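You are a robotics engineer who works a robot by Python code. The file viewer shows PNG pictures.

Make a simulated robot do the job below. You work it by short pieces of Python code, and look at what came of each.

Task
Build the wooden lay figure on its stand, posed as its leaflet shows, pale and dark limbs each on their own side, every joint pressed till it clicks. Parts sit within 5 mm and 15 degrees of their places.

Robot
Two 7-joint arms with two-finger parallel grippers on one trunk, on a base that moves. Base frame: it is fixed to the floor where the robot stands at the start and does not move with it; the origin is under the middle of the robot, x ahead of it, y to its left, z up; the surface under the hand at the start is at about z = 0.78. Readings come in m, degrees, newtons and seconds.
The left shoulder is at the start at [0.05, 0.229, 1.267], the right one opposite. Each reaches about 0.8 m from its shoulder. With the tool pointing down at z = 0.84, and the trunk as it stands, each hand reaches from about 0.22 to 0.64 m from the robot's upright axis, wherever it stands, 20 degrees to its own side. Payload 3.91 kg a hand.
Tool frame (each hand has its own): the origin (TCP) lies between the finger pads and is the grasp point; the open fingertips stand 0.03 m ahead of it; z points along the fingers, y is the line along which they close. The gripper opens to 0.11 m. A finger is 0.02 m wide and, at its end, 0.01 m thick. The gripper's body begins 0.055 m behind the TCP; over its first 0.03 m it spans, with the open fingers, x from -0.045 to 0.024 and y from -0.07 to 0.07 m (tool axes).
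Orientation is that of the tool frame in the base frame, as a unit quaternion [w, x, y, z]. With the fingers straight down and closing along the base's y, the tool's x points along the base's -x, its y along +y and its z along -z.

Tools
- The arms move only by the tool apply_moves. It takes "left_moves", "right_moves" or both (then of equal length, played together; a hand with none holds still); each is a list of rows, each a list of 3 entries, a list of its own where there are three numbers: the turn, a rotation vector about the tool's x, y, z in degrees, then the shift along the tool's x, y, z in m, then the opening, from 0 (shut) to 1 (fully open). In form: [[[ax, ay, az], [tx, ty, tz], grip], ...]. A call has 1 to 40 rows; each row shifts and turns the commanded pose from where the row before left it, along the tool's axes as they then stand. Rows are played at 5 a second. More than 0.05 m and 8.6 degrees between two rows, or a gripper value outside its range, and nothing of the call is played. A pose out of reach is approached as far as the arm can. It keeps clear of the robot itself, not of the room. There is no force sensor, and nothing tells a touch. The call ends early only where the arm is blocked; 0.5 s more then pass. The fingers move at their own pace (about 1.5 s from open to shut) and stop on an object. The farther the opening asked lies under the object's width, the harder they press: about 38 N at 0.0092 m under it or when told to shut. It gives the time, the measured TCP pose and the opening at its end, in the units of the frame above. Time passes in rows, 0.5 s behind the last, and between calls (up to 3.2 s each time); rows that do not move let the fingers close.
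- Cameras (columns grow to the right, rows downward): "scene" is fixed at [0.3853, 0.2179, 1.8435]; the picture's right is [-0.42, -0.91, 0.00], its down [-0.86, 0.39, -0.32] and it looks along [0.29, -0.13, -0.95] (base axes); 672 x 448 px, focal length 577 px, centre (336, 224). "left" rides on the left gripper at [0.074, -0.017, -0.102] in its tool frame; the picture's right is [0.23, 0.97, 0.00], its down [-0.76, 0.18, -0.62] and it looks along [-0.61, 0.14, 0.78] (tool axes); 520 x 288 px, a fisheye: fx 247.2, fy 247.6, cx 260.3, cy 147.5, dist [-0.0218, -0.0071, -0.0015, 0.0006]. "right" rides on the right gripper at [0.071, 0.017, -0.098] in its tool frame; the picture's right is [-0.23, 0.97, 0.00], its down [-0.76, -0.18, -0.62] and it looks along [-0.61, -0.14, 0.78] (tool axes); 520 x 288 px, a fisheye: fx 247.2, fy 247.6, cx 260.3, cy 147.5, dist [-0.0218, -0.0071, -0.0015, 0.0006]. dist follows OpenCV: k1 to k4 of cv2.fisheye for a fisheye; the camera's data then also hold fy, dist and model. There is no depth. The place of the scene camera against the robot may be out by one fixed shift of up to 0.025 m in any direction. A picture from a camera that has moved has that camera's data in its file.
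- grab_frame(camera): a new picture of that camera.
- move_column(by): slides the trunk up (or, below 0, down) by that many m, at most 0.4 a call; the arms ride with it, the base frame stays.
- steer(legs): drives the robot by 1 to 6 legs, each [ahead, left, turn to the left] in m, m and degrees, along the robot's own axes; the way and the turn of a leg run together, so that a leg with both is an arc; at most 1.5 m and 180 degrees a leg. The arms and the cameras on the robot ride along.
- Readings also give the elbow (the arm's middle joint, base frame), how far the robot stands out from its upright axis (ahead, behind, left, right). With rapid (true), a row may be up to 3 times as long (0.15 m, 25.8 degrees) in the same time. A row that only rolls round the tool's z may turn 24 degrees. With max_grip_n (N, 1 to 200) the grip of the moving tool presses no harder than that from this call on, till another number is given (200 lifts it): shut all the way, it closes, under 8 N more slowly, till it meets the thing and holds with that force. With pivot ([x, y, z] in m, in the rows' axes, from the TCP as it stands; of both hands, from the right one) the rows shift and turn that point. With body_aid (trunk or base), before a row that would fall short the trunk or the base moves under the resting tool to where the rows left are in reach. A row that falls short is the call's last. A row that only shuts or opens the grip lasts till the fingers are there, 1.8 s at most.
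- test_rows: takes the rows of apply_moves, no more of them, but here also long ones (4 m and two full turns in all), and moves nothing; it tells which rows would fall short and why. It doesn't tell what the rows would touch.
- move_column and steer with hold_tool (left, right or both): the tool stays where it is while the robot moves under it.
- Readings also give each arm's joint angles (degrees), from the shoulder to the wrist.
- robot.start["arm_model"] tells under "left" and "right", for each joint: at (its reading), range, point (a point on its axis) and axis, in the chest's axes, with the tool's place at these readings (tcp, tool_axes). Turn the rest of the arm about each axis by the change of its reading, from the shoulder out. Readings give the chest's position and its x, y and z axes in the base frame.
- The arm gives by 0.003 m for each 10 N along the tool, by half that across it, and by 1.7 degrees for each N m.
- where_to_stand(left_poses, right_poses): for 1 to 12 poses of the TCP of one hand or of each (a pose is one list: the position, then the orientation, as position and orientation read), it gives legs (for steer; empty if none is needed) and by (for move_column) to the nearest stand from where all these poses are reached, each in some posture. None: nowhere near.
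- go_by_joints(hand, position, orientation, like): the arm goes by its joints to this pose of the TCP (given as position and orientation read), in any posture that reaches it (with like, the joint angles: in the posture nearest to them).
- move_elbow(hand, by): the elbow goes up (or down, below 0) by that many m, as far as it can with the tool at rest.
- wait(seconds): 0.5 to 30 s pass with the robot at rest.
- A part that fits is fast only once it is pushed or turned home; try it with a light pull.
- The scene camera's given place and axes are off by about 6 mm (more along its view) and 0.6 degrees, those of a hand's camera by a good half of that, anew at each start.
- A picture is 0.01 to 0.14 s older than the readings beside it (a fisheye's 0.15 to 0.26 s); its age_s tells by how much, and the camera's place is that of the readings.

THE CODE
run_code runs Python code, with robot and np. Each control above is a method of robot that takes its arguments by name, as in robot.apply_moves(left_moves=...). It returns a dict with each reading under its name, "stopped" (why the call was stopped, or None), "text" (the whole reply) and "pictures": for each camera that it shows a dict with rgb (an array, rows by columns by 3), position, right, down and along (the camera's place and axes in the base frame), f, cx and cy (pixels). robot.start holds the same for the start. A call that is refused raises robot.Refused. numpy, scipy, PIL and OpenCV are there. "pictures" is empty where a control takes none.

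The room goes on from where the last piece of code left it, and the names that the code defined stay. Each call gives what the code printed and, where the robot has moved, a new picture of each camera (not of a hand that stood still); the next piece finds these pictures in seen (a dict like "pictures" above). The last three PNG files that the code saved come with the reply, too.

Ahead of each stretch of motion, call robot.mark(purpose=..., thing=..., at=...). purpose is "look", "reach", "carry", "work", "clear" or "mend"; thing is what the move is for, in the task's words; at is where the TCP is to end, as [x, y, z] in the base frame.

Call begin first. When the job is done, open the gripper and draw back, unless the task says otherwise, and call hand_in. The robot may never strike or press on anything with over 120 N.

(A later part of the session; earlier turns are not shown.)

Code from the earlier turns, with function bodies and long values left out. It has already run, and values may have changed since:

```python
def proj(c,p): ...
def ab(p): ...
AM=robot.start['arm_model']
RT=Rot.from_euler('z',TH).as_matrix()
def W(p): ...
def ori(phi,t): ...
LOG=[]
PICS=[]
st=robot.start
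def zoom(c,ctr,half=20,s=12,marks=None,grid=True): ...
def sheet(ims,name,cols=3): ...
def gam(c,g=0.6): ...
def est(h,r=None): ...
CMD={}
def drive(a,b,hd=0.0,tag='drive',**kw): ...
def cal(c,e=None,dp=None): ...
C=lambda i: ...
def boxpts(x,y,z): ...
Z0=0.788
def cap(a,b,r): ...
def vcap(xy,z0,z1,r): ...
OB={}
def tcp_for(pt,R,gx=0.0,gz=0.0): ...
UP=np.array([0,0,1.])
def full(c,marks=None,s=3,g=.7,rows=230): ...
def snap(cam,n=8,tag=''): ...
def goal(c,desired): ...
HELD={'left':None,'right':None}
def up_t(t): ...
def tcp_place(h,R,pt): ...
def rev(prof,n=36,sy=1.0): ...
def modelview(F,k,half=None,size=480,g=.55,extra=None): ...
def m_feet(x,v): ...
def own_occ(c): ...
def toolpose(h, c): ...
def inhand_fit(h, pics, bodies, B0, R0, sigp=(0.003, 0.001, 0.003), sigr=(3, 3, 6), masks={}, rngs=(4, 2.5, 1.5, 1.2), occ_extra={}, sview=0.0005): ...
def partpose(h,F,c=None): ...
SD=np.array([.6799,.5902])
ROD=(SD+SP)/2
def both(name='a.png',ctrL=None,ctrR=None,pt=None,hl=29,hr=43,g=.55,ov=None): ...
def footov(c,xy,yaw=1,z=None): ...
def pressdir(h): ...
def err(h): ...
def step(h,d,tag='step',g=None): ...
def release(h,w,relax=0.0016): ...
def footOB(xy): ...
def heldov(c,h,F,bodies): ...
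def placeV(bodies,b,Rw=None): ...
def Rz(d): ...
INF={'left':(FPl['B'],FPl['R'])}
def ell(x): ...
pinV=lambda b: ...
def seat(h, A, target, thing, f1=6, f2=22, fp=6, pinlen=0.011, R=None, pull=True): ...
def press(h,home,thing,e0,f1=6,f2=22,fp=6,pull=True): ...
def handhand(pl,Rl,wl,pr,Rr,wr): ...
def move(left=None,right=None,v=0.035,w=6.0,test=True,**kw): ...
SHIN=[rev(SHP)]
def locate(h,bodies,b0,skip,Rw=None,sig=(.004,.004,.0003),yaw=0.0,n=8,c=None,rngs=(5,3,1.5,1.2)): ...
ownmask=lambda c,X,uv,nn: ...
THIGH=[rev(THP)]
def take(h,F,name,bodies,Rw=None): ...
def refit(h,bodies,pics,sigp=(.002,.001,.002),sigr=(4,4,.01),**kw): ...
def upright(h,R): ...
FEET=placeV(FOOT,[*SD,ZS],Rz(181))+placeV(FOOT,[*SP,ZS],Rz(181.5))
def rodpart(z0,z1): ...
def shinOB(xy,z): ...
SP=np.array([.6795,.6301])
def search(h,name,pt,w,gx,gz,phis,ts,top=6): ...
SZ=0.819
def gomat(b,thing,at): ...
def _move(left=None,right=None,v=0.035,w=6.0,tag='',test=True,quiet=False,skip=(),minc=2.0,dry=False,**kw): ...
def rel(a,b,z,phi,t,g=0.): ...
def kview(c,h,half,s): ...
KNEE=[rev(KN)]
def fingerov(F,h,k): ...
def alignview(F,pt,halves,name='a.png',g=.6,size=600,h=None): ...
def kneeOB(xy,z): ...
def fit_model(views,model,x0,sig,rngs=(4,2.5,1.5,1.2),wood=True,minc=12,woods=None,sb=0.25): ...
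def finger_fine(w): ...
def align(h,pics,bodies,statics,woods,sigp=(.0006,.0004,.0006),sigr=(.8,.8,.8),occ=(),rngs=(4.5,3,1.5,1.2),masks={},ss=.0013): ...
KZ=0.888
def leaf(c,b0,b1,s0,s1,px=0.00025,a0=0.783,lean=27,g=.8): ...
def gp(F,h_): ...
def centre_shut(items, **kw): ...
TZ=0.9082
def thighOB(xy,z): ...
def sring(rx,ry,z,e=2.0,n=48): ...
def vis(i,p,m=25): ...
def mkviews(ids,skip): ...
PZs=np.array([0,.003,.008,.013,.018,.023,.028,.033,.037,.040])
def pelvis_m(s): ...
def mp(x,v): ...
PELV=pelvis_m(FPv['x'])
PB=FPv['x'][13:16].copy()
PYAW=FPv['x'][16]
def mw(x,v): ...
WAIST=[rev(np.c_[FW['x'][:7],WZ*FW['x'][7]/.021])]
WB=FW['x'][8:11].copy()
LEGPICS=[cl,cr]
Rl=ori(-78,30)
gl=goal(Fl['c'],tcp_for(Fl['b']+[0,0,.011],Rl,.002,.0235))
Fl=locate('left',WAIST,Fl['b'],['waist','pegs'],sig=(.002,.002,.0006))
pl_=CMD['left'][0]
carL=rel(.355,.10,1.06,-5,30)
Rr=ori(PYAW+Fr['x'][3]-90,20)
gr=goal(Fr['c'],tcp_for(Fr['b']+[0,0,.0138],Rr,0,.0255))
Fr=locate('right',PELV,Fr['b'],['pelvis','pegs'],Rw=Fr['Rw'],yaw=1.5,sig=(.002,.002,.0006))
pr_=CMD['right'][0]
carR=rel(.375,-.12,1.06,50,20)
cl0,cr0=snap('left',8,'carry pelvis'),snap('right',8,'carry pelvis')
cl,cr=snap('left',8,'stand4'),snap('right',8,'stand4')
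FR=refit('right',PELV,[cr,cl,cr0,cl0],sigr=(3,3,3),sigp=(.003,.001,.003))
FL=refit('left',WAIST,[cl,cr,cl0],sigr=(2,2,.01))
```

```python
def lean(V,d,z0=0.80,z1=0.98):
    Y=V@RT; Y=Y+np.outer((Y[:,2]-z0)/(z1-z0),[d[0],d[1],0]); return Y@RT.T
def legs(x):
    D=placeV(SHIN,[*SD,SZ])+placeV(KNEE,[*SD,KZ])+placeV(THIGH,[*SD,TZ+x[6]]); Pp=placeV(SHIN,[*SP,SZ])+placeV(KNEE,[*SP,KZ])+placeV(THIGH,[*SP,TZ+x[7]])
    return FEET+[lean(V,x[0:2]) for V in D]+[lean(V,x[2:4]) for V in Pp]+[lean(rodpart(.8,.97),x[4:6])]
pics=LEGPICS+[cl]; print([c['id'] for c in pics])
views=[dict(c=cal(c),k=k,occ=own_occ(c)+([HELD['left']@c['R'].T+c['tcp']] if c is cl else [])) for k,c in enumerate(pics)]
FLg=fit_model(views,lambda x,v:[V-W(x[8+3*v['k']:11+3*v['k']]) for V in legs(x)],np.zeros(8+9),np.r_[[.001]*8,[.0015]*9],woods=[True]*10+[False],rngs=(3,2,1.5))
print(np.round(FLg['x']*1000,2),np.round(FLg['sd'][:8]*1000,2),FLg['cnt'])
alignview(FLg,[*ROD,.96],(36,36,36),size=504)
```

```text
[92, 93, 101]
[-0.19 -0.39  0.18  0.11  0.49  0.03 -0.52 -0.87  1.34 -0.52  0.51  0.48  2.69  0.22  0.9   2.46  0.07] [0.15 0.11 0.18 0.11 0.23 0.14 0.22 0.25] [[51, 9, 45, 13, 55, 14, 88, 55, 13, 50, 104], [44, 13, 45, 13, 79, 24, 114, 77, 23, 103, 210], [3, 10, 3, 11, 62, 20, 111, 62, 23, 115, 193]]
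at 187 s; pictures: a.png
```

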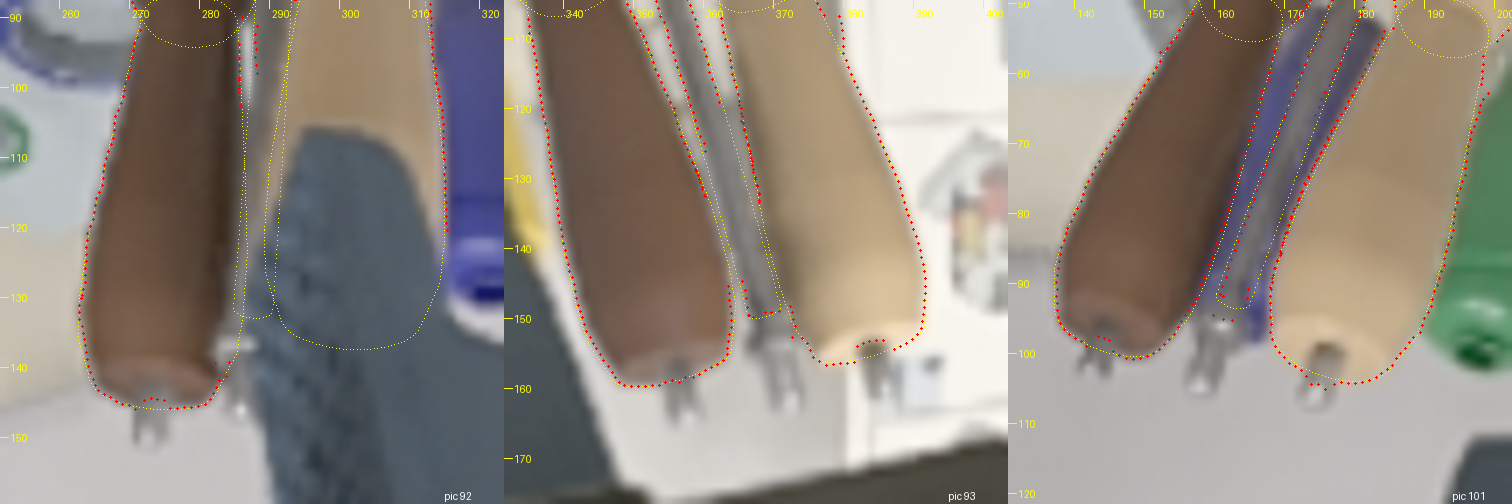

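```python
LX=FLg['x'][:8].copy(); STAT=legs(LX); SW=[True]*10+[False]
CEN=np.array([.6798,.6100]); YAW=0.3; PZ=0.9775
def toolR_for(h,yaw): return RT@Rz(yaw)@INF[h][1].T
Rr=toolR_for('right',180+YAW); print(np.degrees(np.arctan2(*(RT.T@Rr[:,2])[[1,0]])))
hov=tcp_place('right',Rr,[*CEN,PZ+.019])
robot.mark(purpose='carry',thing='pelvis',at=hov.tolist())
move(right=[(hov+W([-.02,-.03,.028]),ori(80,20),0),(hov,Rr,0)],v=0.025,tag='hover pelvis')
cl,cr=snap('left',8,'hover'),snap('right',8,'hover')
A=align('right',[cr,cl],PELV,STAT,SW,sigr=(.5,.5,.6))
alignview(A,[*CEN,PZ+.012],(70,50),size=700)
```

```text
91.43940432548534
hand-hand 82.7
right rows 9 min clearance (14.2, 'part', 'pthigh', 8)
right at [0.6805 0.5991 1.0328] err mm [ 0.5 -0.1 -0.7] deg [-0.1  0.1  0.1] w 0.0381 elbow [0.517 0.307 1.114] q [56.8, 18.6, -55.1, 92.5, 68.3, -94.1, -30.1]
right part at [0.6796 0.613  0.9964] up [-0.0009  0.0007  1.    ] yaw -179.4 | dB [-0.3  0.   0.1] [-0.1  0.1  0.2] shifts [-0.3  2.5  0.6  0.9  1.9  0.3  0.2  0.2 -0.1] sd [0.11 0.24 0.3 ] [[151, 0, 0, 25, 0, 3, 13, 59, 18, 0, 17, 0, 0, 0, 0, 0], [127, 3, 10, 3, 11, 62, 20, 106, 61, 23, 110, 189, 5, 26, 1, 57]]
at 189 s; pictures: scene, right, a.png
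```

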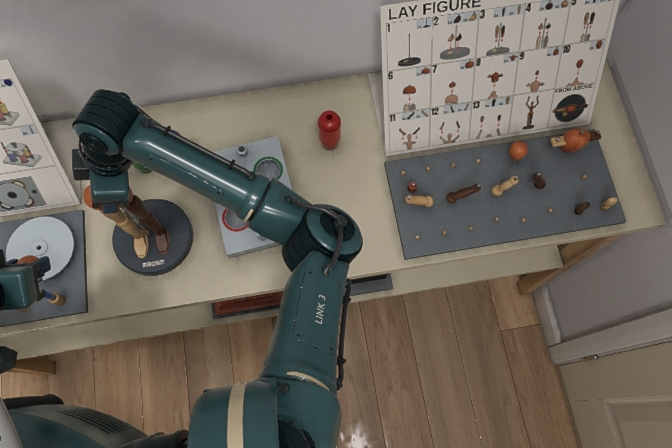

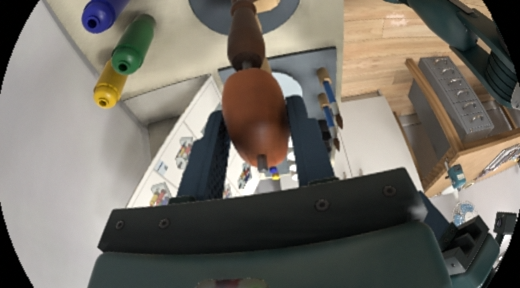

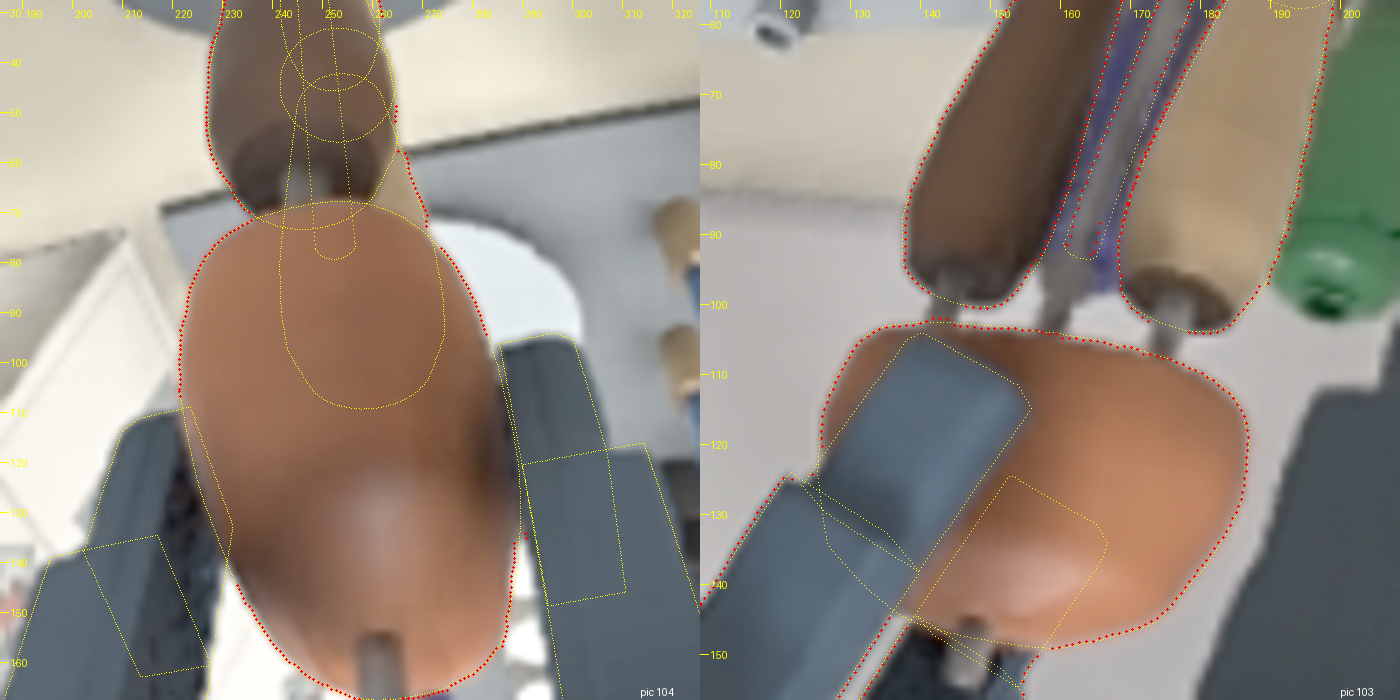

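```python
r=seat('right',A,[*CEN,PZ],'pelvis',f1=0,f2=32,fp=9); print(r)
```

```text
inserted: err change [-0.2 -0.2  0.8]
touch cmd z 1.0156 z 1.0161 err [ 0.6 -0.4  0.6] w 0.0381
press cmd z 1.0054 z 1.0143 err [ 0.3 -0.4  8.9] w 0.0381
travel 1.9 force 33.3 z below planned home -0.4
pull cmd z 1.0175 z 1.0149 err [ 0.4  1.  -2.7] w 0.0381
rise in pull 0.6 of 2.6
(np.float64(0.0018677595643643574), np.float64(0.0005804462852903036))
at 193 s; pictures: scene, right
```

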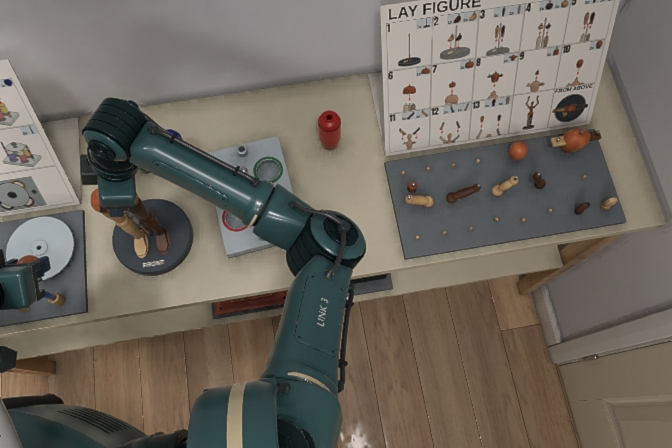

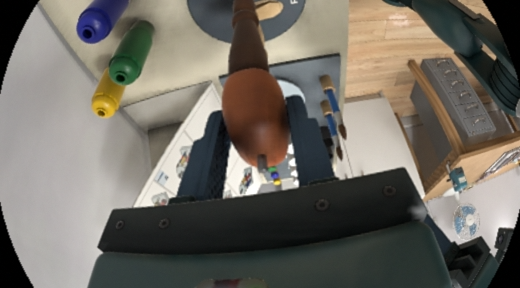

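```python
cl=snap('left',8,'pelvis in'); cr=snap('right',8,'pelvis in')
A2=align('right',[cr,cl],PELV,STAT,SW,sigr=(.5,.5,.6))
alignview(A2,[*CEN,PZ+.01],[70,40],size=640)
full(cl).save('b.png')
print(CMD['right'][0],ab(CMD['right'][0]),RT.T@CMD['right'][1])
```

```text
right part at [0.6795 0.6101 0.9788] up [-0.0061 -0.0053  1.    ] yaw -179.5 | dB [ 0.  -0.   0.1] [-0.2  0.   0. ] shifts [-1.1  2.   0.9  0.6  1.5  0.7  0.1  0.2 -0.2] sd [0.1  0.25 0.41] [[142, 0, 0, 36, 0, 16, 15, 50, 22, 8, 0, 0, 0, 0, 0, 0], [67, 2, 10, 3, 11, 62, 21, 75, 61, 23, 84, 180, 6, 51, 0, 63]]
[0.8111 0.3995 1.0175] [0.6801 0.5958 1.0175] [[ 0.005  -1.     -0.0086]
 [-0.9391 -0.0077  0.3436]
 [-0.3436  0.0064 -0.9391]]
at 193 s; pictures: a.png, b.png
```

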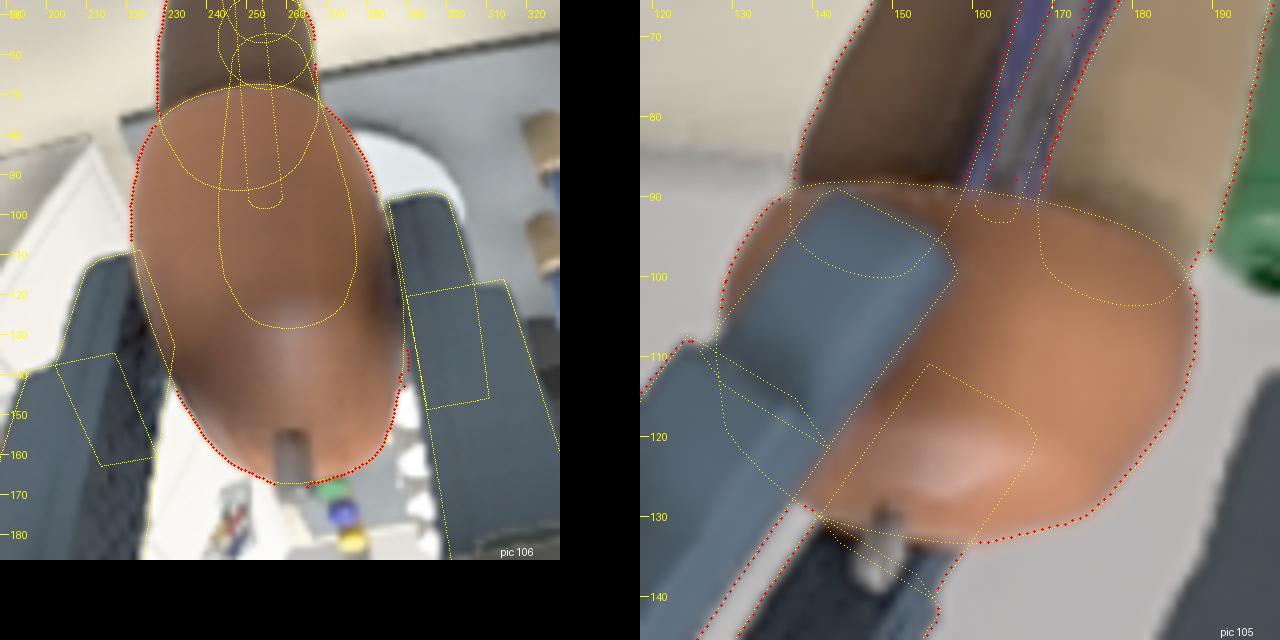

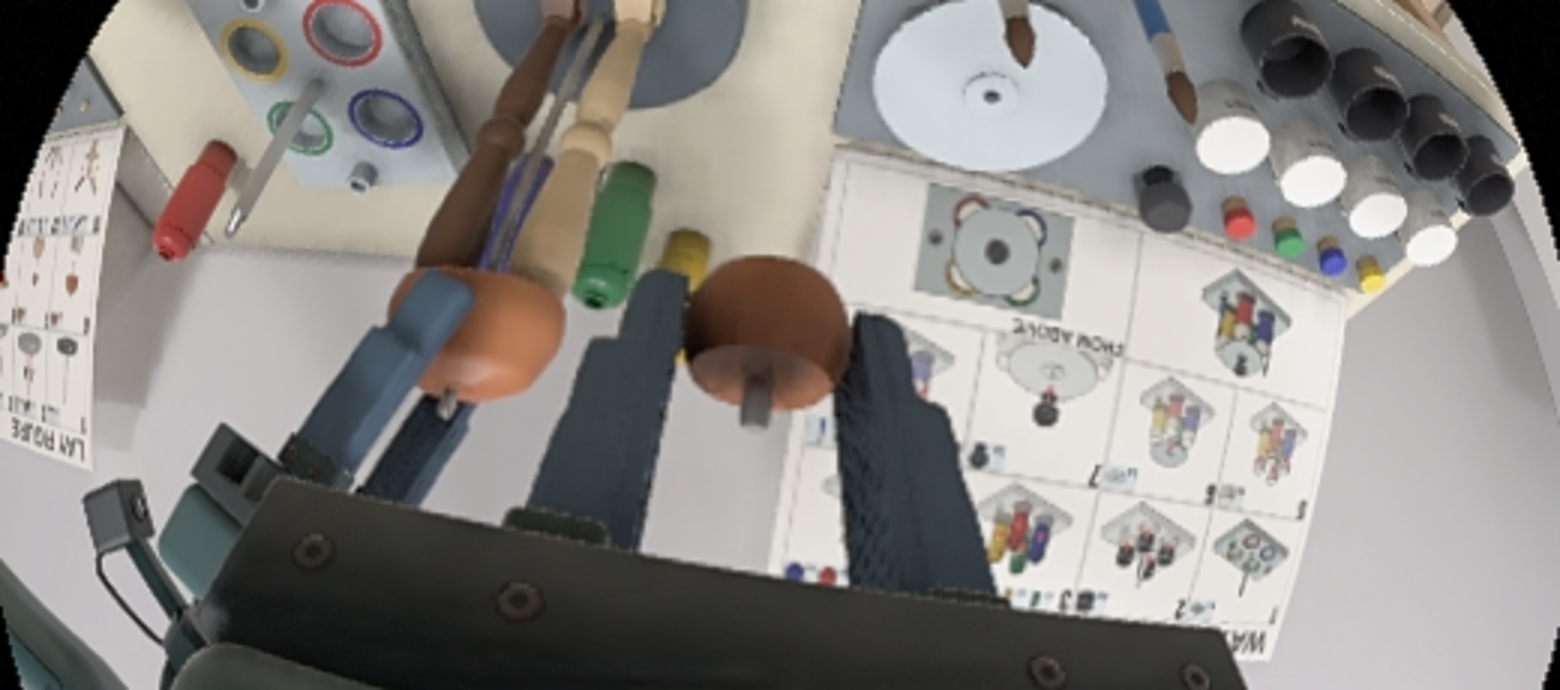

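```python
print([np.round([V[:,0].max(),V[:,1].max(),V[:,2].min(),V[:,2].max()],4) for V in PELV])
print([np.round([V[:,0].max(),V[:,1].max(),V[:,2].min(),V[:,2].max()],4) for V in WAIST])
print(ab(CMD['left'][0]),RT.T@CMD['left'][1],INF['left'])
print({k:st[k] for k in st if 'elbow' in k or 'joint' in k})
print(st['chest position'], ab(np.array(st['chest position'])))
for t_,r_ in LOG[-40:]: print(t_, r_['time'] if 'time' in r_ else '', np.round(ab(np.array(r_['left_position'])),3) if 'left_position' in r_ else list(r_.keys())[:30] if t_=='pull' else '')
```

```text
[array([0.0198, 0.0354, 0.    , 0.0395])]
[array([0.0167, 0.0167, 0.    , 0.0205])]
[0.5654 0.7142 1.0597] [[-0.8621  0.087   0.4993]
 [ 0.0744  0.9962 -0.045 ]
 [-0.5013 -0.0017 -0.8653]] (array([0.0077, 0.    , 0.0318]), array([[-0.1746,  0.8405, -0.5129],
       [ 0.9782,  0.2077,  0.0073],
       [ 0.1127, -0.5004, -0.8584]]))
{'left_joint angles': [91.9, 37.2, -103.1, 140.0, 51.8, -86.4, 101.5], 'left_elbow': [0.7637, 0.8458, 1.2747], 'right_joint angles': [54.9, 19.4, -55.7, 92.5, 67.0, -92.1, -31.3], 'right_elbow': [0.5703, 0.1556, 1.1021], "right joints allow a turn about the tool's z of": [220.0, -140.0]}
[0.3636, 0.5394, 1.2684] [0.2116 0.6151 1.2684]
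touch  [0.679 0.635 0.921]
press  [0.68  0.634 0.92 ]
pull  [0.679 0.636 0.92 ]
release  [0.679 0.636 0.922]
clear L  [0.58  0.675 0.991]
drive  [0.581 0.349 0.991]
pre thighs  [0.718 0.089 0.892]
at thighs  [0.726 0.078 0.854]
shut  [0.723 0.076 0.853]
carry thighs  [0.564 0.393 1.   ]
drive  [0.567 0.73  0.999]
hover pthigh  [0.566 0.731 1.   ]
insert pale thigh  [0.566 0.731 1.   ]
touch  [0.566 0.731 1.   ]
press  [0.566 0.73  1.   ]
pull  [0.567 0.731 1.   ]
release  [0.567 0.731 1.   ]
clear R  [0.567 0.731 1.   ]
hover dthigh  [0.679 0.597 0.991]
insert dark thigh  [0.68  0.596 0.973]
touch  [0.68  0.596 0.973]
press  [0.679 0.597 0.972]
pull  [0.679 0.597 0.971]
release  [0.678 0.599 0.972]
clear L  [0.581 0.68  1.033]
drive  [0.587 0.205 1.033]
pre waist  [ 0.608 -0.048  0.856]
at waist  [ 0.606 -0.047  0.82 ]
shut  [ 0.606 -0.048  0.821]
lift waist  [0.584 0.241 1.059]
pre pelvis  [0.583 0.241 1.059]
at pelvis  [0.583 0.241 1.059]
shut  [0.583 0.241 1.059]
carry pelvis  [0.583 0.241 1.059]
drive  [0.566 0.714 1.06 ]
hover pelvis  [0.566 0.715 1.06 ]
insert pelvis  [0.566 0.715 1.06 ]
touch  [0.566 0.715 1.06 ]
press  [0.565 0.714 1.059]
pull  [0.566 0.715 1.06 ]
at 193 s; pictures: none, as the robot has not moved
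```

```python
def phit(R):
    z=(RT.T@R)[:,2]; return round(np.degrees(np.arctan2(z[1],z[0])),1), round(np.degrees(np.arccos(-z[2])),1)
for t_,r_ in LOG[-40:]:
    if t_ in('pull','touch','press','shut'): continue
    pl,Rl_=est('left',r_); pr,Rr_=est('right',r_)
    print(t_.ljust(18),'L',np.round(ab(pl),3),phit(Rl_),'el',np.round(ab(np.array(r_['left_elbow'])),2),'| R',np.round(ab(pr),3),phit(Rr_),'el',np.round(ab(np.array(r_['right_elbow'])),2),np.round(ab(np.array(r_['chest position'])),3))
print(AM['left']['range'],AM['right']['range'])
```

```text
release            L [0.679 0.636 0.921] (np.float64(-87.5), np.float64(23.9)) el [0.54 0.95 1.22] | R [0.57  0.502 0.976] (np.float64(10.1), np.float64(32.1)) el [0.33 0.27 0.98] [0.208 0.599 1.267]
clear L            L [0.58  0.675 0.991] (np.float64(-49.4), np.float64(24.1)) el [0.5  1.02 1.27] | R [0.57  0.501 0.975] (np.float64(10.1), np.float64(32.0)) el [0.33 0.27 0.99] [0.208 0.598 1.267]
drive              L [0.581 0.35  0.991] (np.float64(-49.4), np.float64(24.0)) el [0.51 0.69 1.26] | R [0.573 0.176 0.976] (np.float64(10.4), np.float64(32.1)) el [ 0.33 -0.05  0.98] [0.211 0.273 1.269]
pre thighs         L [0.718 0.089 0.891] (np.float64(-60.2), np.float64(24.0)) el [0.53 0.4  1.17] | R [ 0.715 -0.047  0.891] (np.float64(49.8), np.float64(24.1)) el [ 0.37 -0.16  1.07] [0.21  0.273 1.269]
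at thighs          L [0.725 0.078 0.855] (np.float64(-59.8), np.float64(31.2)) el [0.51 0.38 1.14] | R [ 0.724 -0.038  0.855] (np.float64(50.2), np.float64(24.0)) el [ 0.38 -0.15  1.05] [0.209 0.273 1.268]
carry thighs       L [0.564 0.393 1.   ] (np.float64(0.6), np.float64(31.2)) el [0.51 0.68 1.24] | R [0.581 0.159 1.028] (np.float64(45.6), np.float64(23.6)) el [ 0.4  -0.12  1.04] [0.21  0.273 1.268]
drive              L [0.566 0.73  0.999] (np.float64(-0.3), np.float64(31.2)) el [0.52 1.02 1.24] | R [0.58  0.495 1.029] (np.float64(44.8), np.float64(23.7)) el [0.4  0.22 1.05] [0.21  0.615 1.268]
hover pthigh       L [0.566 0.731 1.   ] (np.float64(-0.4), np.float64(31.1)) el [0.52 1.02 1.24] | R [0.678 0.63  0.987] (np.float64(87.1), np.float64(23.4)) el [0.5  0.32 1.08] [0.212 0.616 1.267]
insert pale thigh  L [0.566 0.731 1.   ] (np.float64(-0.4), np.float64(31.1)) el [0.52 1.02 1.24] | R [0.68  0.621 0.973] (np.float64(87.0), np.float64(23.4)) el [0.49 0.32 1.08] [0.212 0.616 1.267]
release            L [0.566 0.731 1.   ] (np.float64(-0.4), np.float64(31.1)) el [0.52 1.02 1.24] | R [0.68  0.62  0.971] (np.float64(86.6), np.float64(23.6)) el [0.5  0.31 1.08] [0.21  0.616 1.268]
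clear R            L [0.566 0.73  1.   ] (np.float64(-0.4), np.float64(31.1)) el [0.52 1.02 1.24] | R [0.564 0.466 1.   ] (np.float64(14.9), np.float64(30.1)) el [0.35 0.2  1.04] [0.21  0.615 1.268]
hover dthigh       L [0.679 0.597 0.99 ] (np.float64(-85.8), np.float64(31.5)) el [0.55 0.95 1.25] | R [0.564 0.466 0.999] (np.float64(14.8), np.float64(30.0)) el [0.35 0.2  1.04] [0.211 0.616 1.266]
insert dark thigh  L [0.679 0.597 0.973] (np.float64(-84.9), np.float64(31.3)) el [0.55 0.95 1.24] | R [0.564 0.466 0.999] (np.float64(15.0), np.float64(30.0)) el [0.35 0.2  1.04] [0.211 0.616 1.266]
release            L [0.679 0.599 0.972] (np.float64(-85.0), np.float64(31.5)) el [0.55 0.95 1.24] | R [0.564 0.467 1.   ] (np.float64(15.0), np.float64(30.0)) el [0.35 0.2  1.04] [0.211 0.616 1.268]
clear L            L [0.581 0.68  1.033] (np.float64(-59.8), np.float64(30.2)) el [0.5  1.05 1.29] | R [0.564 0.467 1.   ] (np.float64(14.9), np.float64(30.0)) el [0.35 0.2  1.04] [0.21  0.617 1.268]
drive              L [0.588 0.206 1.033] (np.float64(-76.1), np.float64(30.2)) el [0.61 0.58 1.29] | R [0.513 0.006 1.   ] (np.float64(-1.2), np.float64(30.1)) el [ 0.23 -0.19  1.05] [0.214 0.247 1.268]
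pre waist          L [ 0.608 -0.048  0.857] (np.float64(-77.6), np.float64(29.9)) el [0.58 0.31 1.16] | R [ 0.575 -0.189  0.929] (np.float64(-24.8), np.float64(20.3)) el [ 0.23 -0.23  1.07] [0.214 0.245 1.268]
at waist           L [ 0.606 -0.047  0.82 ] (np.float64(-77.8), np.float64(29.9)) el [0.57 0.31 1.14] | R [ 0.575 -0.189  0.929] (np.float64(-24.8), np.float64(20.3)) el [ 0.22 -0.23  1.07] [0.214 0.245 1.267]
lift waist         L [0.583 0.241 1.059] (np.float64(-21.4), np.float64(30.1)) el [0.62 0.54 1.27] | R [ 0.575 -0.189  0.93 ] (np.float64(-25.4), np.float64(19.8)) el [ 0.22 -0.23  1.07] [0.214 0.245 1.267]
pre pelvis         L [0.583 0.241 1.059] (np.float64(-21.5), np.float64(30.1)) el [0.62 0.54 1.27] | R [ 0.596 -0.119  0.871] (np.float64(-25.6), np.float64(19.8)) el [ 0.26 -0.19  1.03] [0.214 0.245 1.267]
at pelvis          L [0.583 0.241 1.059] (np.float64(-21.5), np.float64(30.1)) el [0.62 0.54 1.27] | R [ 0.594 -0.114  0.827] (np.float64(-24.8), np.float64(19.8)) el [ 0.25 -0.17  1.02] [0.214 0.245 1.267]
carry pelvis       L [0.583 0.241 1.059] (np.float64(-21.5), np.float64(30.1)) el [0.62 0.54 1.27] | R [0.539 0.023 1.06 ] (np.float64(33.9), np.float64(20.1)) el [ 0.32 -0.22  1.1 ] [0.213 0.245 1.268]
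drive              L [0.565 0.714 1.06 ] (np.float64(-5.2), np.float64(30.1)) el [0.52 1.01 1.27] | R [0.585 0.495 1.061] (np.float64(50.6), np.float64(20.2)) el [0.44 0.2  1.1 ] [0.21  0.614 1.269]
hover pelvis       L [0.565 0.715 1.06 ] (np.float64(-5.2), np.float64(30.1)) el [0.52 1.01 1.27] | R [0.68  0.599 1.033] (np.float64(91.7), np.float64(20.0)) el [0.52 0.31 1.11] [0.21  0.614 1.269]
insert pelvis      L [0.566 0.715 1.06 ] (np.float64(-5.0), np.float64(30.1)) el [0.52 1.01 1.27] | R [0.68  0.596 1.018] (np.float64(91.0), np.float64(20.1)) el [0.51 0.3  1.11] [0.21  0.615 1.269]
[[-66.0, 170.0], [-23.0, 147.0], [-147.0, 147.0], [2.0, 144.0], [-164.0, 164.0], [-115.0, 115.0], [-172.0, 172.0]] [[-66.0, 170.0], [-23.0, 147.0], [-147.0, 147.0], [2.0, 144.0], [-164.0, 164.0], [-115.0, 115.0], [-172.0, 172.0]]
at 193 s; pictures: none, as the robot has not moved
```

```python
PZ=0.9778
OB['pelvis']=[cap([CEN[0],CEN[1]-.016,PZ+.019],[CEN[0],CEN[1]+.016,PZ+.019],.0200),vcap(CEN,PZ+.035,PZ+.047,.003)]
robot.mark(purpose='clear',thing='pelvis',at=W([.564,.466,1.075]).tolist())
release('right',.056,.0027)
p,R=CMD['right']
move(right=[(p+W([0,-.012,.03]),None,None),(W([.655,.535,1.075]),ori(70,24),.4),(W([.564,.466,1.075]),ori(15,30),.3)],tag='clear R',minc=3)
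WZ0=PZ+.0395
Rl_=upright('left',ori(-80,30)); hv=tcp_place('left',Rl_,[*CEN,WZ0+.019])
robot.mark(purpose='carry',thing='waist',at=hv.tolist())
move(left=[(hv+W([-.03,.03,.015]),ori(-62,30),None),(hv,Rl_,None)],tag='hover waist',minc=3)
cl=snap('left',8,'hover waist'); cr=snap('right',8,'hover waist')
```

```text
released 0.0562 [ 0.1  0.6 -1. ]
hand-hand 92.8
right rows 17 min clearance (8.7, 'finger', 'pelvis', 0)
TEST right hand would fall short: row 17 (row 17: joint 4 at its end (1 is at the shoulder); short by 0.006 m and 2.0 degrees; the last pose is in reach with the trunk moved by -0.1 m; with body_aid the robot looks for a place from which the rows are in reach)
Traceback (most recent call last):
  File "code102", line 6, in <module>
    move(right=[(p+W([0,-.012,.03]),None,None),(W([.655,.535,1.075]),ori(70,24),.4),(W([.564,.466,1.075]),ori(15,30),.3)],tag='clear R',minc=3)
    ~~~~^^^^^^^^^^^^^^^^^^^^^^^^^^^^^^^^^^^^^^^^^^^^^^^^^^^^^^^^^^^^^^^^^^^^^^^^^^^^^^^^^^^^^^^^^^^^^^^^^^^^^^^^^^^^^^^^^^^^^^^^^^^^^^^^^^^^^^^
  File "code52", line 17, in move
    return _move(left,right,v,w,test=test,**kw)
  File "code64", line 17, in _move
    if not dry: raise RuntimeError('unreachable')
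                ^^^^^^^^^^^^^^^^^^^^^^^^^^^^^^^^^
RuntimeError: unreachable
at 194 s; pictures: scene, right
```

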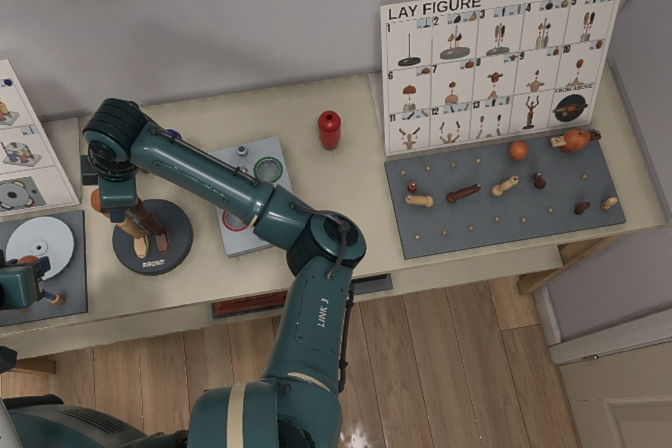

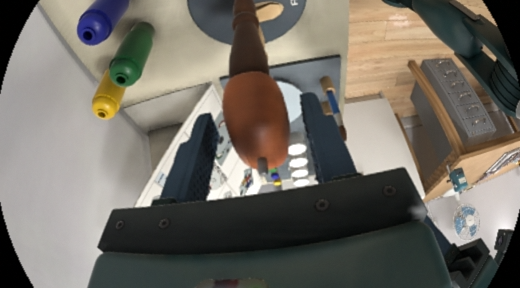

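```python
tgt=W([.595,.468,1.07])
robot.mark(purpose='clear',thing='pelvis',at=tgt.tolist())
p,R=CMD['right']
move(right=[(p+W([0,-.012,.03]),None,None),(W([.66,.535,1.068]),ori(70,22),.4),(tgt,ori(25,25),.3)],tag='clear R',minc=3)
WZ0=PZ+.0395
Rl_=upright('left',ori(-80,30)); hv=tcp_place('left',Rl_,[*CEN,WZ0+.019])
robot.mark(purpose='carry',thing='waist',at=hv.tolist())
move(left=[(hv+W([-.03,.03,.012]),ori(-62,30),None),(hv,Rl_,None)],tag='hover waist',minc=3)
cl=snap('left',8,'hover waist'); cr=snap('right',8,'hover waist')
```

```text
hand-hand 92.6
right rows 15 min clearance (8.8, 'finger', 'pelvis', 0)
right at [0.5951 0.4683 1.0699] err mm [ 0.1  0.3 -0.1] deg [ 0.2 -0.  -0.2] w 0.0337 elbow [0.427 0.19  1.092] q [39.8, 41.5, -41.1, 135.8, 51.0, -102.8, 40.9]
hand-hand 105.7
left rows 16 min clearance (12.5, 'part', 'pelvis', 14)
left at [0.6775 0.6201 1.0678] err mm [-0.4  0.6  0.3] deg [-0.4 -0.2  0.2] w 0.0326 elbow [0.536 0.99  1.27 ] q [91.1, 31.2, -98.4, 100.5, 95.9, -51.4, -13.4]
at 201 s; pictures: scene, right, left
```

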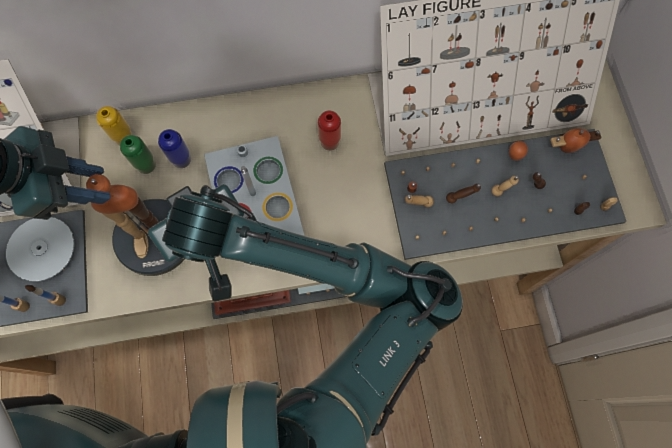

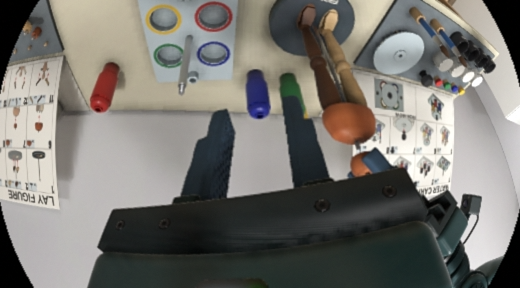

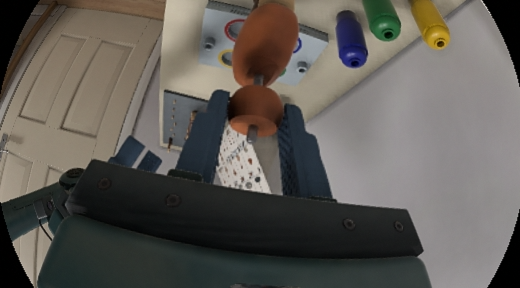

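```python
def pinb(xy,z0,l=.0095): return placeV([rev([(.003,z0),(.003,z0+l)],16)],[xy[0],xy[1],0])[0]
STAT2=legs(LX)[2:8]+placeV(PELV,[*CEN,PZ],Rz(YAW))+[pinb(CEN,PZ+.0395)]; SW2=[True]*7+[False]
A=align('left',[cl,cr],WAIST,STAT2,SW2,sigr=(.5,.5,.01))
alignview(A,[*CEN,PZ+.04],[70,40],size=640)
```

```text
left part at [0.68   0.6128 1.0365] up [-0.004   0.0078  1.    ] yaw -1.8 | dB [ 0.2 -0.1 -0.2] [-0.1 -0.  -0. ] shifts [ 0.1  1.8  0.4  1.   3.2 -0.6 -0.1  0.   0. ] sd [0.09 0.24 0.25] [[93, 0, 0, 0, 0, 8, 0, 178, 0, 0, 0, 0, 0], [30, 43, 11, 63, 20, 75, 63, 125, 12, 30, 5, 3, 0]]
at 201 s; pictures: a.png
```

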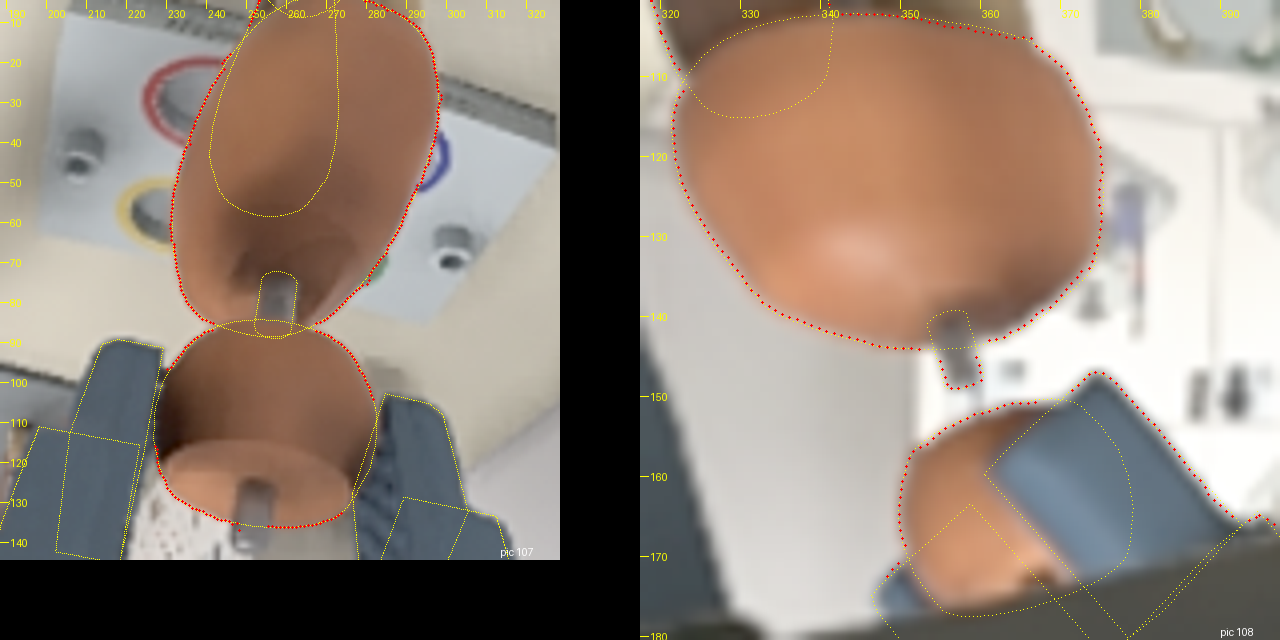

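```python
r=seat('left',A,[*CEN,WZ0],'waist',f1=0,f2=22,fp=9); print(r)
```

```text
inserted: err change [ 0.4  0.1 -0.8]
touch cmd z 1.0493 z 1.0493 err [ 0.5  0.8 -0. ] w 0.0326
press cmd z 1.0425 z 1.0482 err [-0.1  2.3  5.7] w 0.0326
travel 1.0 force 20.8 z below planned home 0.3
pull cmd z 1.0503 z 1.0481 err [ 0.5  1.3 -2.3] w 0.0326
rise in pull -0.2 of 2.4
(np.float64(0.0010216460835776875), np.float64(-0.00016180641421437159))
at 204 s; pictures: scene, left
```

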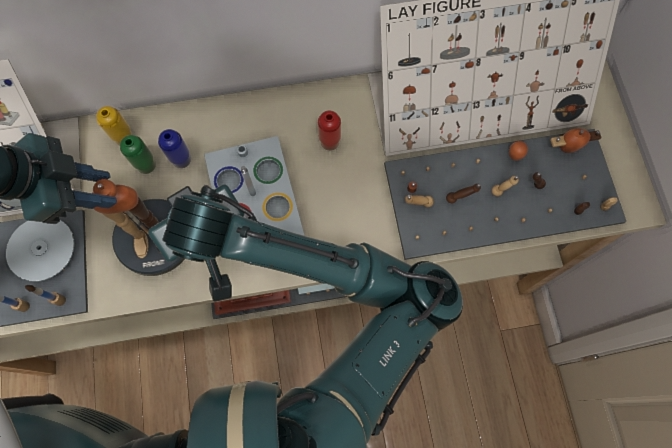

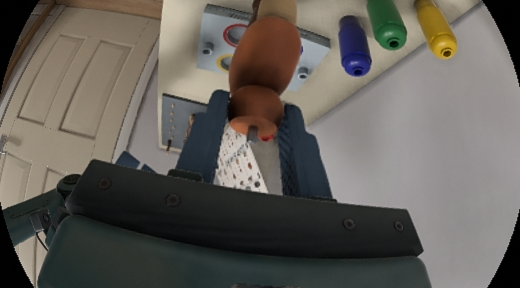

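```python
cl=snap('left',8,'waist in'); cr=snap('right',8,'waist in')
A2=align('left',[cl,cr],WAIST,STAT2[:-1],SW2[:-1],sigr=(.5,.5,.01))
alignview(A2,[*CEN,PZ+.04],[70,40],size=640)
CH0=np.array([.730,-.2177,.82])
ims=[]; info=[]
for c in PICS:
    if c['cam']=='scene': continue
    cc=cal(c); uv=proj(cc,W(CH0)); d=np.linalg.norm(W(CH0)-cc['position'])
    if np.dot(W(CH0)-cc['position'],cc['along'])>0 and 20<uv[0]<500 and 10<uv[1]<190 and d<.5: info.append((round(d,3),c['id'],c['cam'],c['tag'] if 'tag' in c else '',np.round(uv),np.round(ab(cc['position']),3)))
info.sort(key=lambda x:x[0])
for i in info: print(i)
for d,i,*_ in info[:9]:
    cc=C(i); half=int(247*.062/d); ims.append(zoom(gam(cc,.6),proj(cc,W(CH0)),half,max(1,520//(2*half))))
sheet(ims,'b.png',3)
```

```text
left part at [0.6799 0.6096 1.0176] up [-0.0073  0.006   1.    ] yaw -1.6 | dB [ 0.1  0.  -0.1] [-0.  -0.1  0. ] shifts [-0.1  0.5  0.7  0.3  3.3  0.2  0.2 -0.   0.1] sd [0.09 0.25 0.25] [[51, 0, 0, 0, 9, 17, 0, 161, 0, 0, 0, 0], [14, 43, 11, 62, 20, 75, 63, 99, 20, 33, 29, 4]]
(np.float64(0.184), 65, 'right', 'knee held', array([193., 171.]), array([ 0.568, -0.284,  0.876]))
(np.float64(0.185), 63, 'right', 'locate', array([192., 169.]), array([ 0.567, -0.284,  0.877]))
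(np.float64(0.199), 61, 'right', 'locate', array([192., 134.]), array([ 0.565, -0.286,  0.907]))
(np.float64(0.226), 16, 'right', 'held dfoot', array([266., 158.]), array([ 0.53 , -0.307,  0.875]))
(np.float64(0.228), 14, 'right', 'atfoot', array([264., 160.]), array([ 0.527, -0.306,  0.875]))
(np.float64(0.232), 12, 'right', 'prefoot', array([260., 136.]), array([ 0.529, -0.305,  0.898]))
(np.float64(0.287), 62, 'left', 'locate', array([ 72., 158.]), array([0.574, 0.014, 0.888]))
(np.float64(0.287), 64, 'left', 'knee held', array([ 71., 159.]), array([0.574, 0.014, 0.886]))
(np.float64(0.292), 8, 'right', 'feet1', array([205.,  95.]), array([ 0.512, -0.195,  1.014]))
(np.float64(0.298), 60, 'left', 'locate', array([ 81., 129.]), array([0.575, 0.016, 0.922]))
(np.float64(0.308), 96, 'right', 'locate', array([258., 181.]), array([ 0.504, -0.052,  0.946]))
(np.float64(0.311), 10, 'right', 'feet2', array([132.,  98.]), array([ 0.515, -0.104,  1.014]))
(np.float64(0.337), 94, 'left', 'locate', array([292., 178.]), array([0.569, 0.065, 0.91 ]))
(np.float64(0.344), 6, 'right', 'mat0', array([156.,  81.]), array([ 0.646, -0.054,  1.11 ]))
(np.float64(0.396), 2, 'right', 'start', array([187., 153.]), array([ 0.483, -0.11 ,  1.111]))
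(np.float64(0.402), 11, 'left', 'prefoot', array([ 24., 113.]), array([0.478, 0.083, 0.909]))
(np.float64(0.409), 80, 'left', 'locate', array([141., 161.]), array([0.653, 0.174, 0.905]))
(np.float64(0.427), 78, 'left', 'locate', array([145., 163.]), array([0.649, 0.179, 0.956]))
(np.float64(0.451), 44, 'left', 'locate', array([120., 165.]), array([0.643, 0.216, 0.904]))
(np.float64(0.467), 42, 'left', 'locate', array([127., 151.]), array([0.635, 0.225, 0.934]))
(np.float64(0.471), 9, 'left', 'feet2', array([41., 77.]), array([0.455, 0.125, 0.988]))
(np.float64(0.471), 41, 'right', 'mat1', array([ 33., 124.]), array([0.437, 0.102, 1.003]))
(np.float64(0.473), 7, 'left', 'feet1', array([40., 77.]), array([0.454, 0.127, 0.989]))
(np.float64(0.474), 20, 'right', 'carry feet', array([ 48., 130.]), array([0.426, 0.106, 0.984]))
(np.float64(0.474), 100, 'right', 'carry pelvis', array([80., 67.]), array([ 0.434, -0.022,  1.134]))
at 204 s; pictures: a.png, b.png
```

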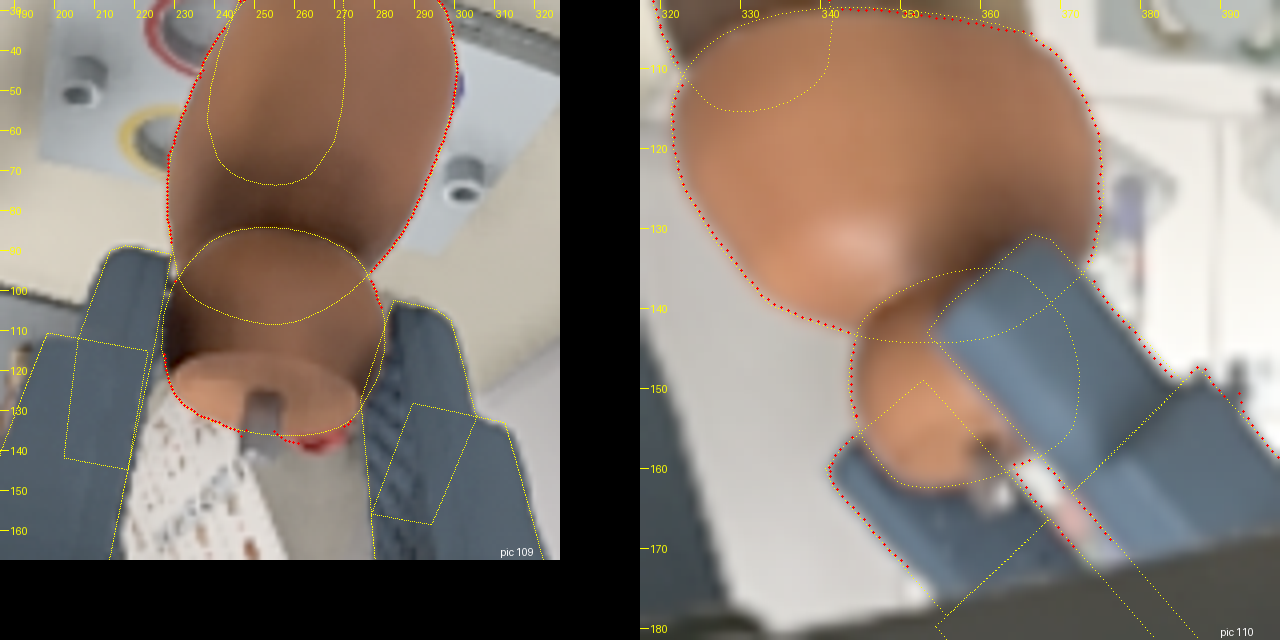

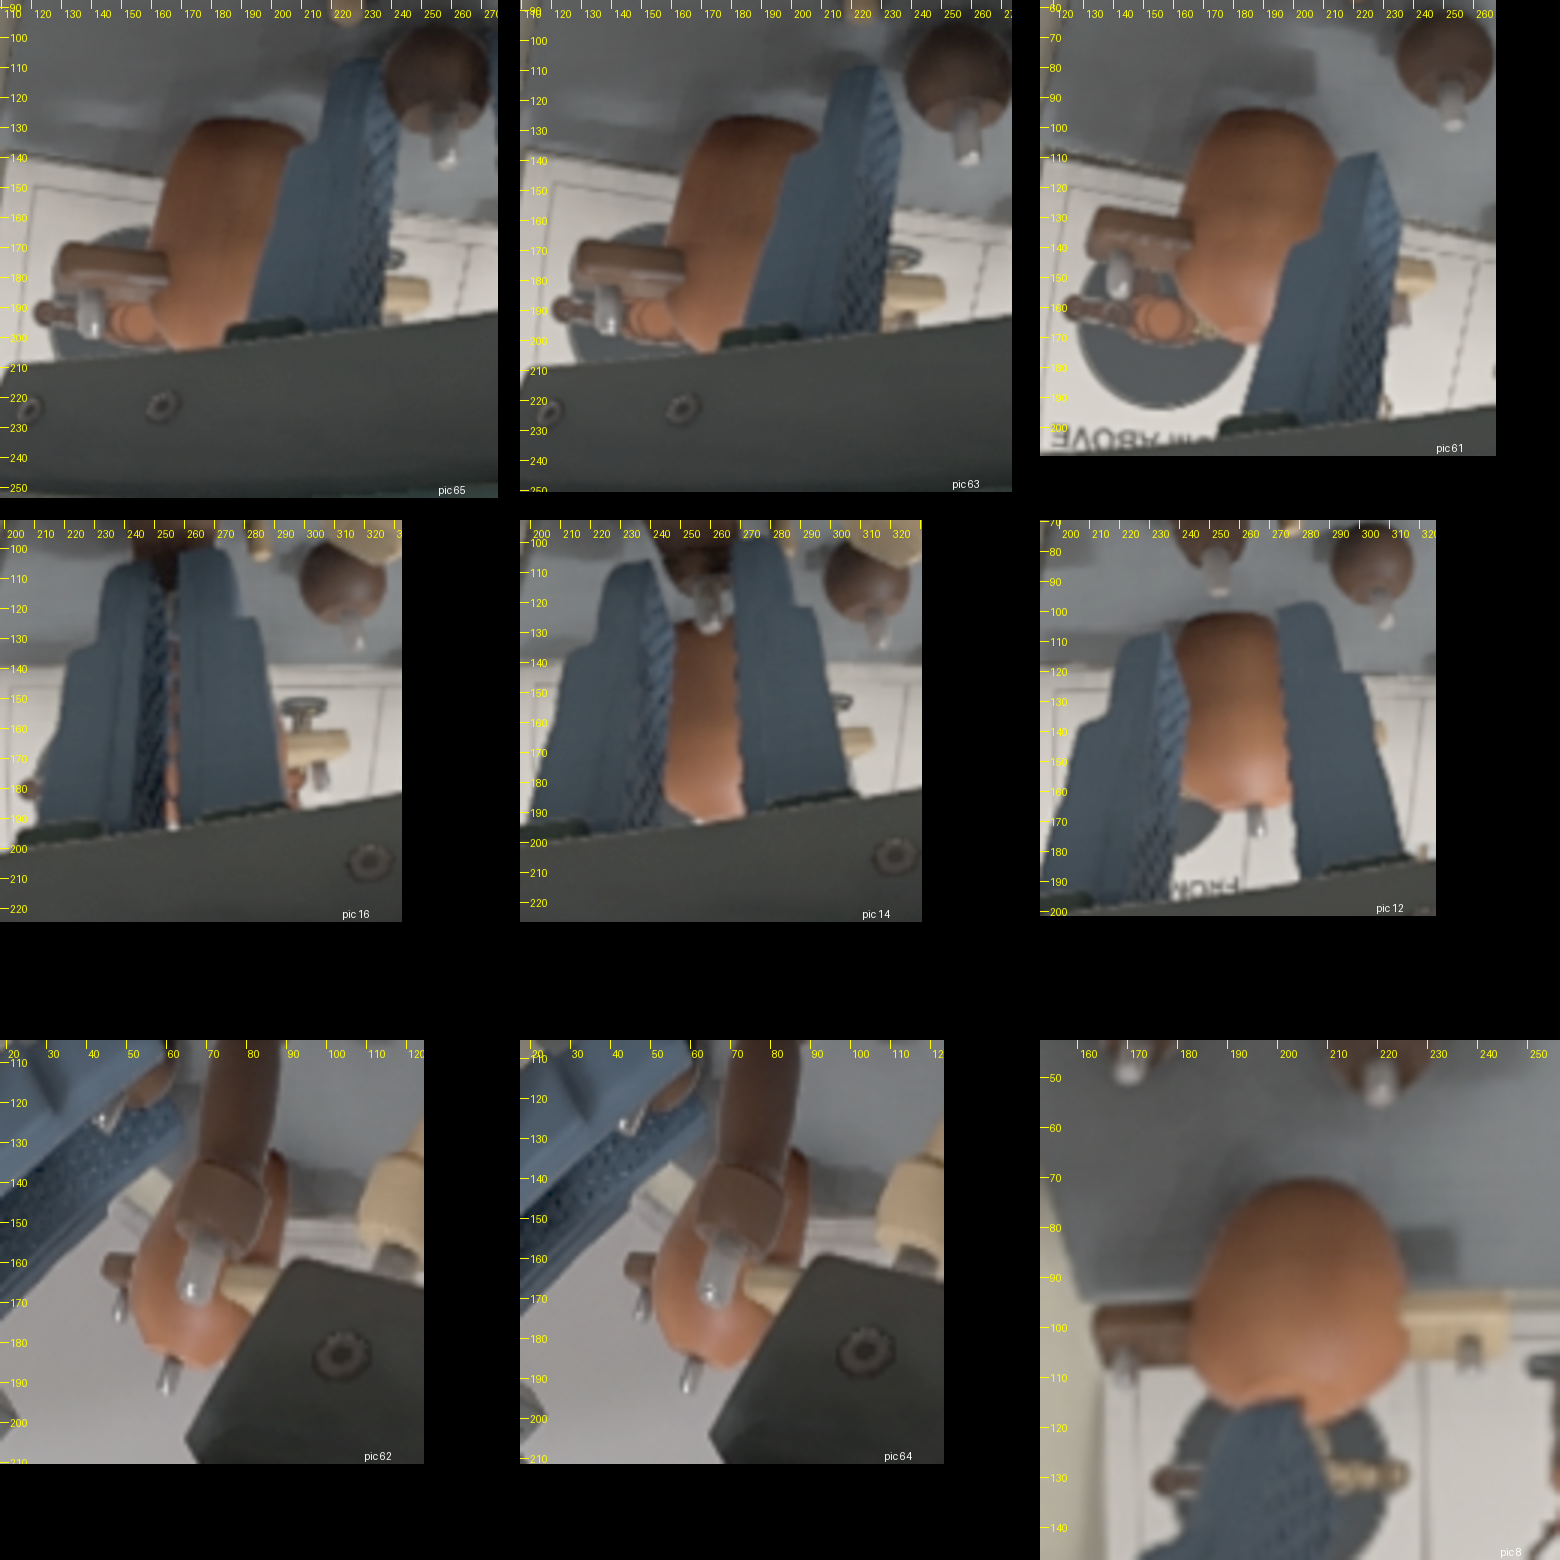

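```python
print(Z0, PZs, PB, WB)
CZs=np.array([0,.006,.015,.027,.038,.046,.053,.059])
def bar(s,y0,y1,hx,z0,z1):
    c=.0015
    return np.vstack([boxpts((-hx+c,hx-c),(s*y0,s*(y1-c)),(z0,z1)),boxpts((-hx,hx),(s*y0,s*(y1-c)),(z0+c,z1-c)),boxpts((-hx+c,hx-c),(s*y0,s*y1),(z0+c,z1-c))])
def chest_m(s):
    H=s[10]
    tor=np.vstack([sring(s[i]*s[8],s[i],z*H/.059,s[9]) for i,z in enumerate(CZs)])
    pin=lambda y,z0,l=.0095: rev([(.003,z0),(.003,z0+l-.001),(.002,z0+l)],16)+[0,y,0]
    return [tor,bar(1,.02,s[11],s[12],s[13],s[14]),bar(-1,.02,s[11],s[12],s[13],s[14]),pin(0,H),pin(s[15],s[14]),pin(-s[15],s[14])]
s0=np.array([.017,.020,.023,.0255,.026,.0255,.022,.016,.78,2.0,.059,.048,.006,.032,.041,.0395])
ssg=np.array([.003]*8+[.1,.2,.002,.002,.002,.002,.002,.001])
ids=[61,63,8,10,6,12,96,94,80,2,62]
vs=mkviews(ids,['chest'])
def mc(x,v): return placeV(chest_m(x[:16]),x[16:19]+x[20+3*v['k']:23+3*v['k']],Rz(x[19]))
FC=fit_model(vs,mc,np.r_[s0,.730,-.2177,.788,-.7,np.zeros(3*len(ids))],np.r_[ssg,.002,.002,.0005,2,[.0008]*(3*len(ids))],(4,3,2,1.2,1.2),woods=[True,True,True,False,False,False])
print(np.round(FC['x'][:20],4),np.round(FC['sd'][:20],4),FC['cnt'])
sheet([modelview(FC,k,size=400) for k in range(len(ids))],'b.png',4)
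```

```text
0.788 [0.    0.003 0.008 0.013 0.018 0.023 0.028 0.033 0.037 0.04 ] [ 0.605  -0.1211  0.7895] [ 0.6086 -0.0575  0.7888]
[ 0.0154  0.0189  0.0222  0.0247  0.027   0.025   0.0203  0.0125  0.7095  1.9985  0.0602  0.0476  0.0086  0.0357  0.0441  0.0395  0.7291 -0.2177  0.7884
  0.204 ] [0.0002 0.0001 0.0001 0.0002 0.0003 0.0002 0.0002 0.0003 0.0075 0.0361 0.0003 0.0001 0.0001 0.0002 0.0002 0.0001 0.0004 0.0003 0.0003 0.0933] [[118, 27, 61, 0, 11, 22], [82, 24, 51, 0, 0, 27], [96, 41, 42, 0, 9, 9], [101, 38, 32, 8, 7, 9], [79, 37, 27, 0, 0, 3], [63, 9, 0, 21, 0, 0], [71, 29, 11, 0, 1, 0], [0, 0, 0, 0, 0, 0], [30, 0, 0, 0, 0, 0], [44, 30, 0, 3, 4, 0], [42, 0, 16, 8, 0, 9]]
at 204 s; pictures: b.png
```

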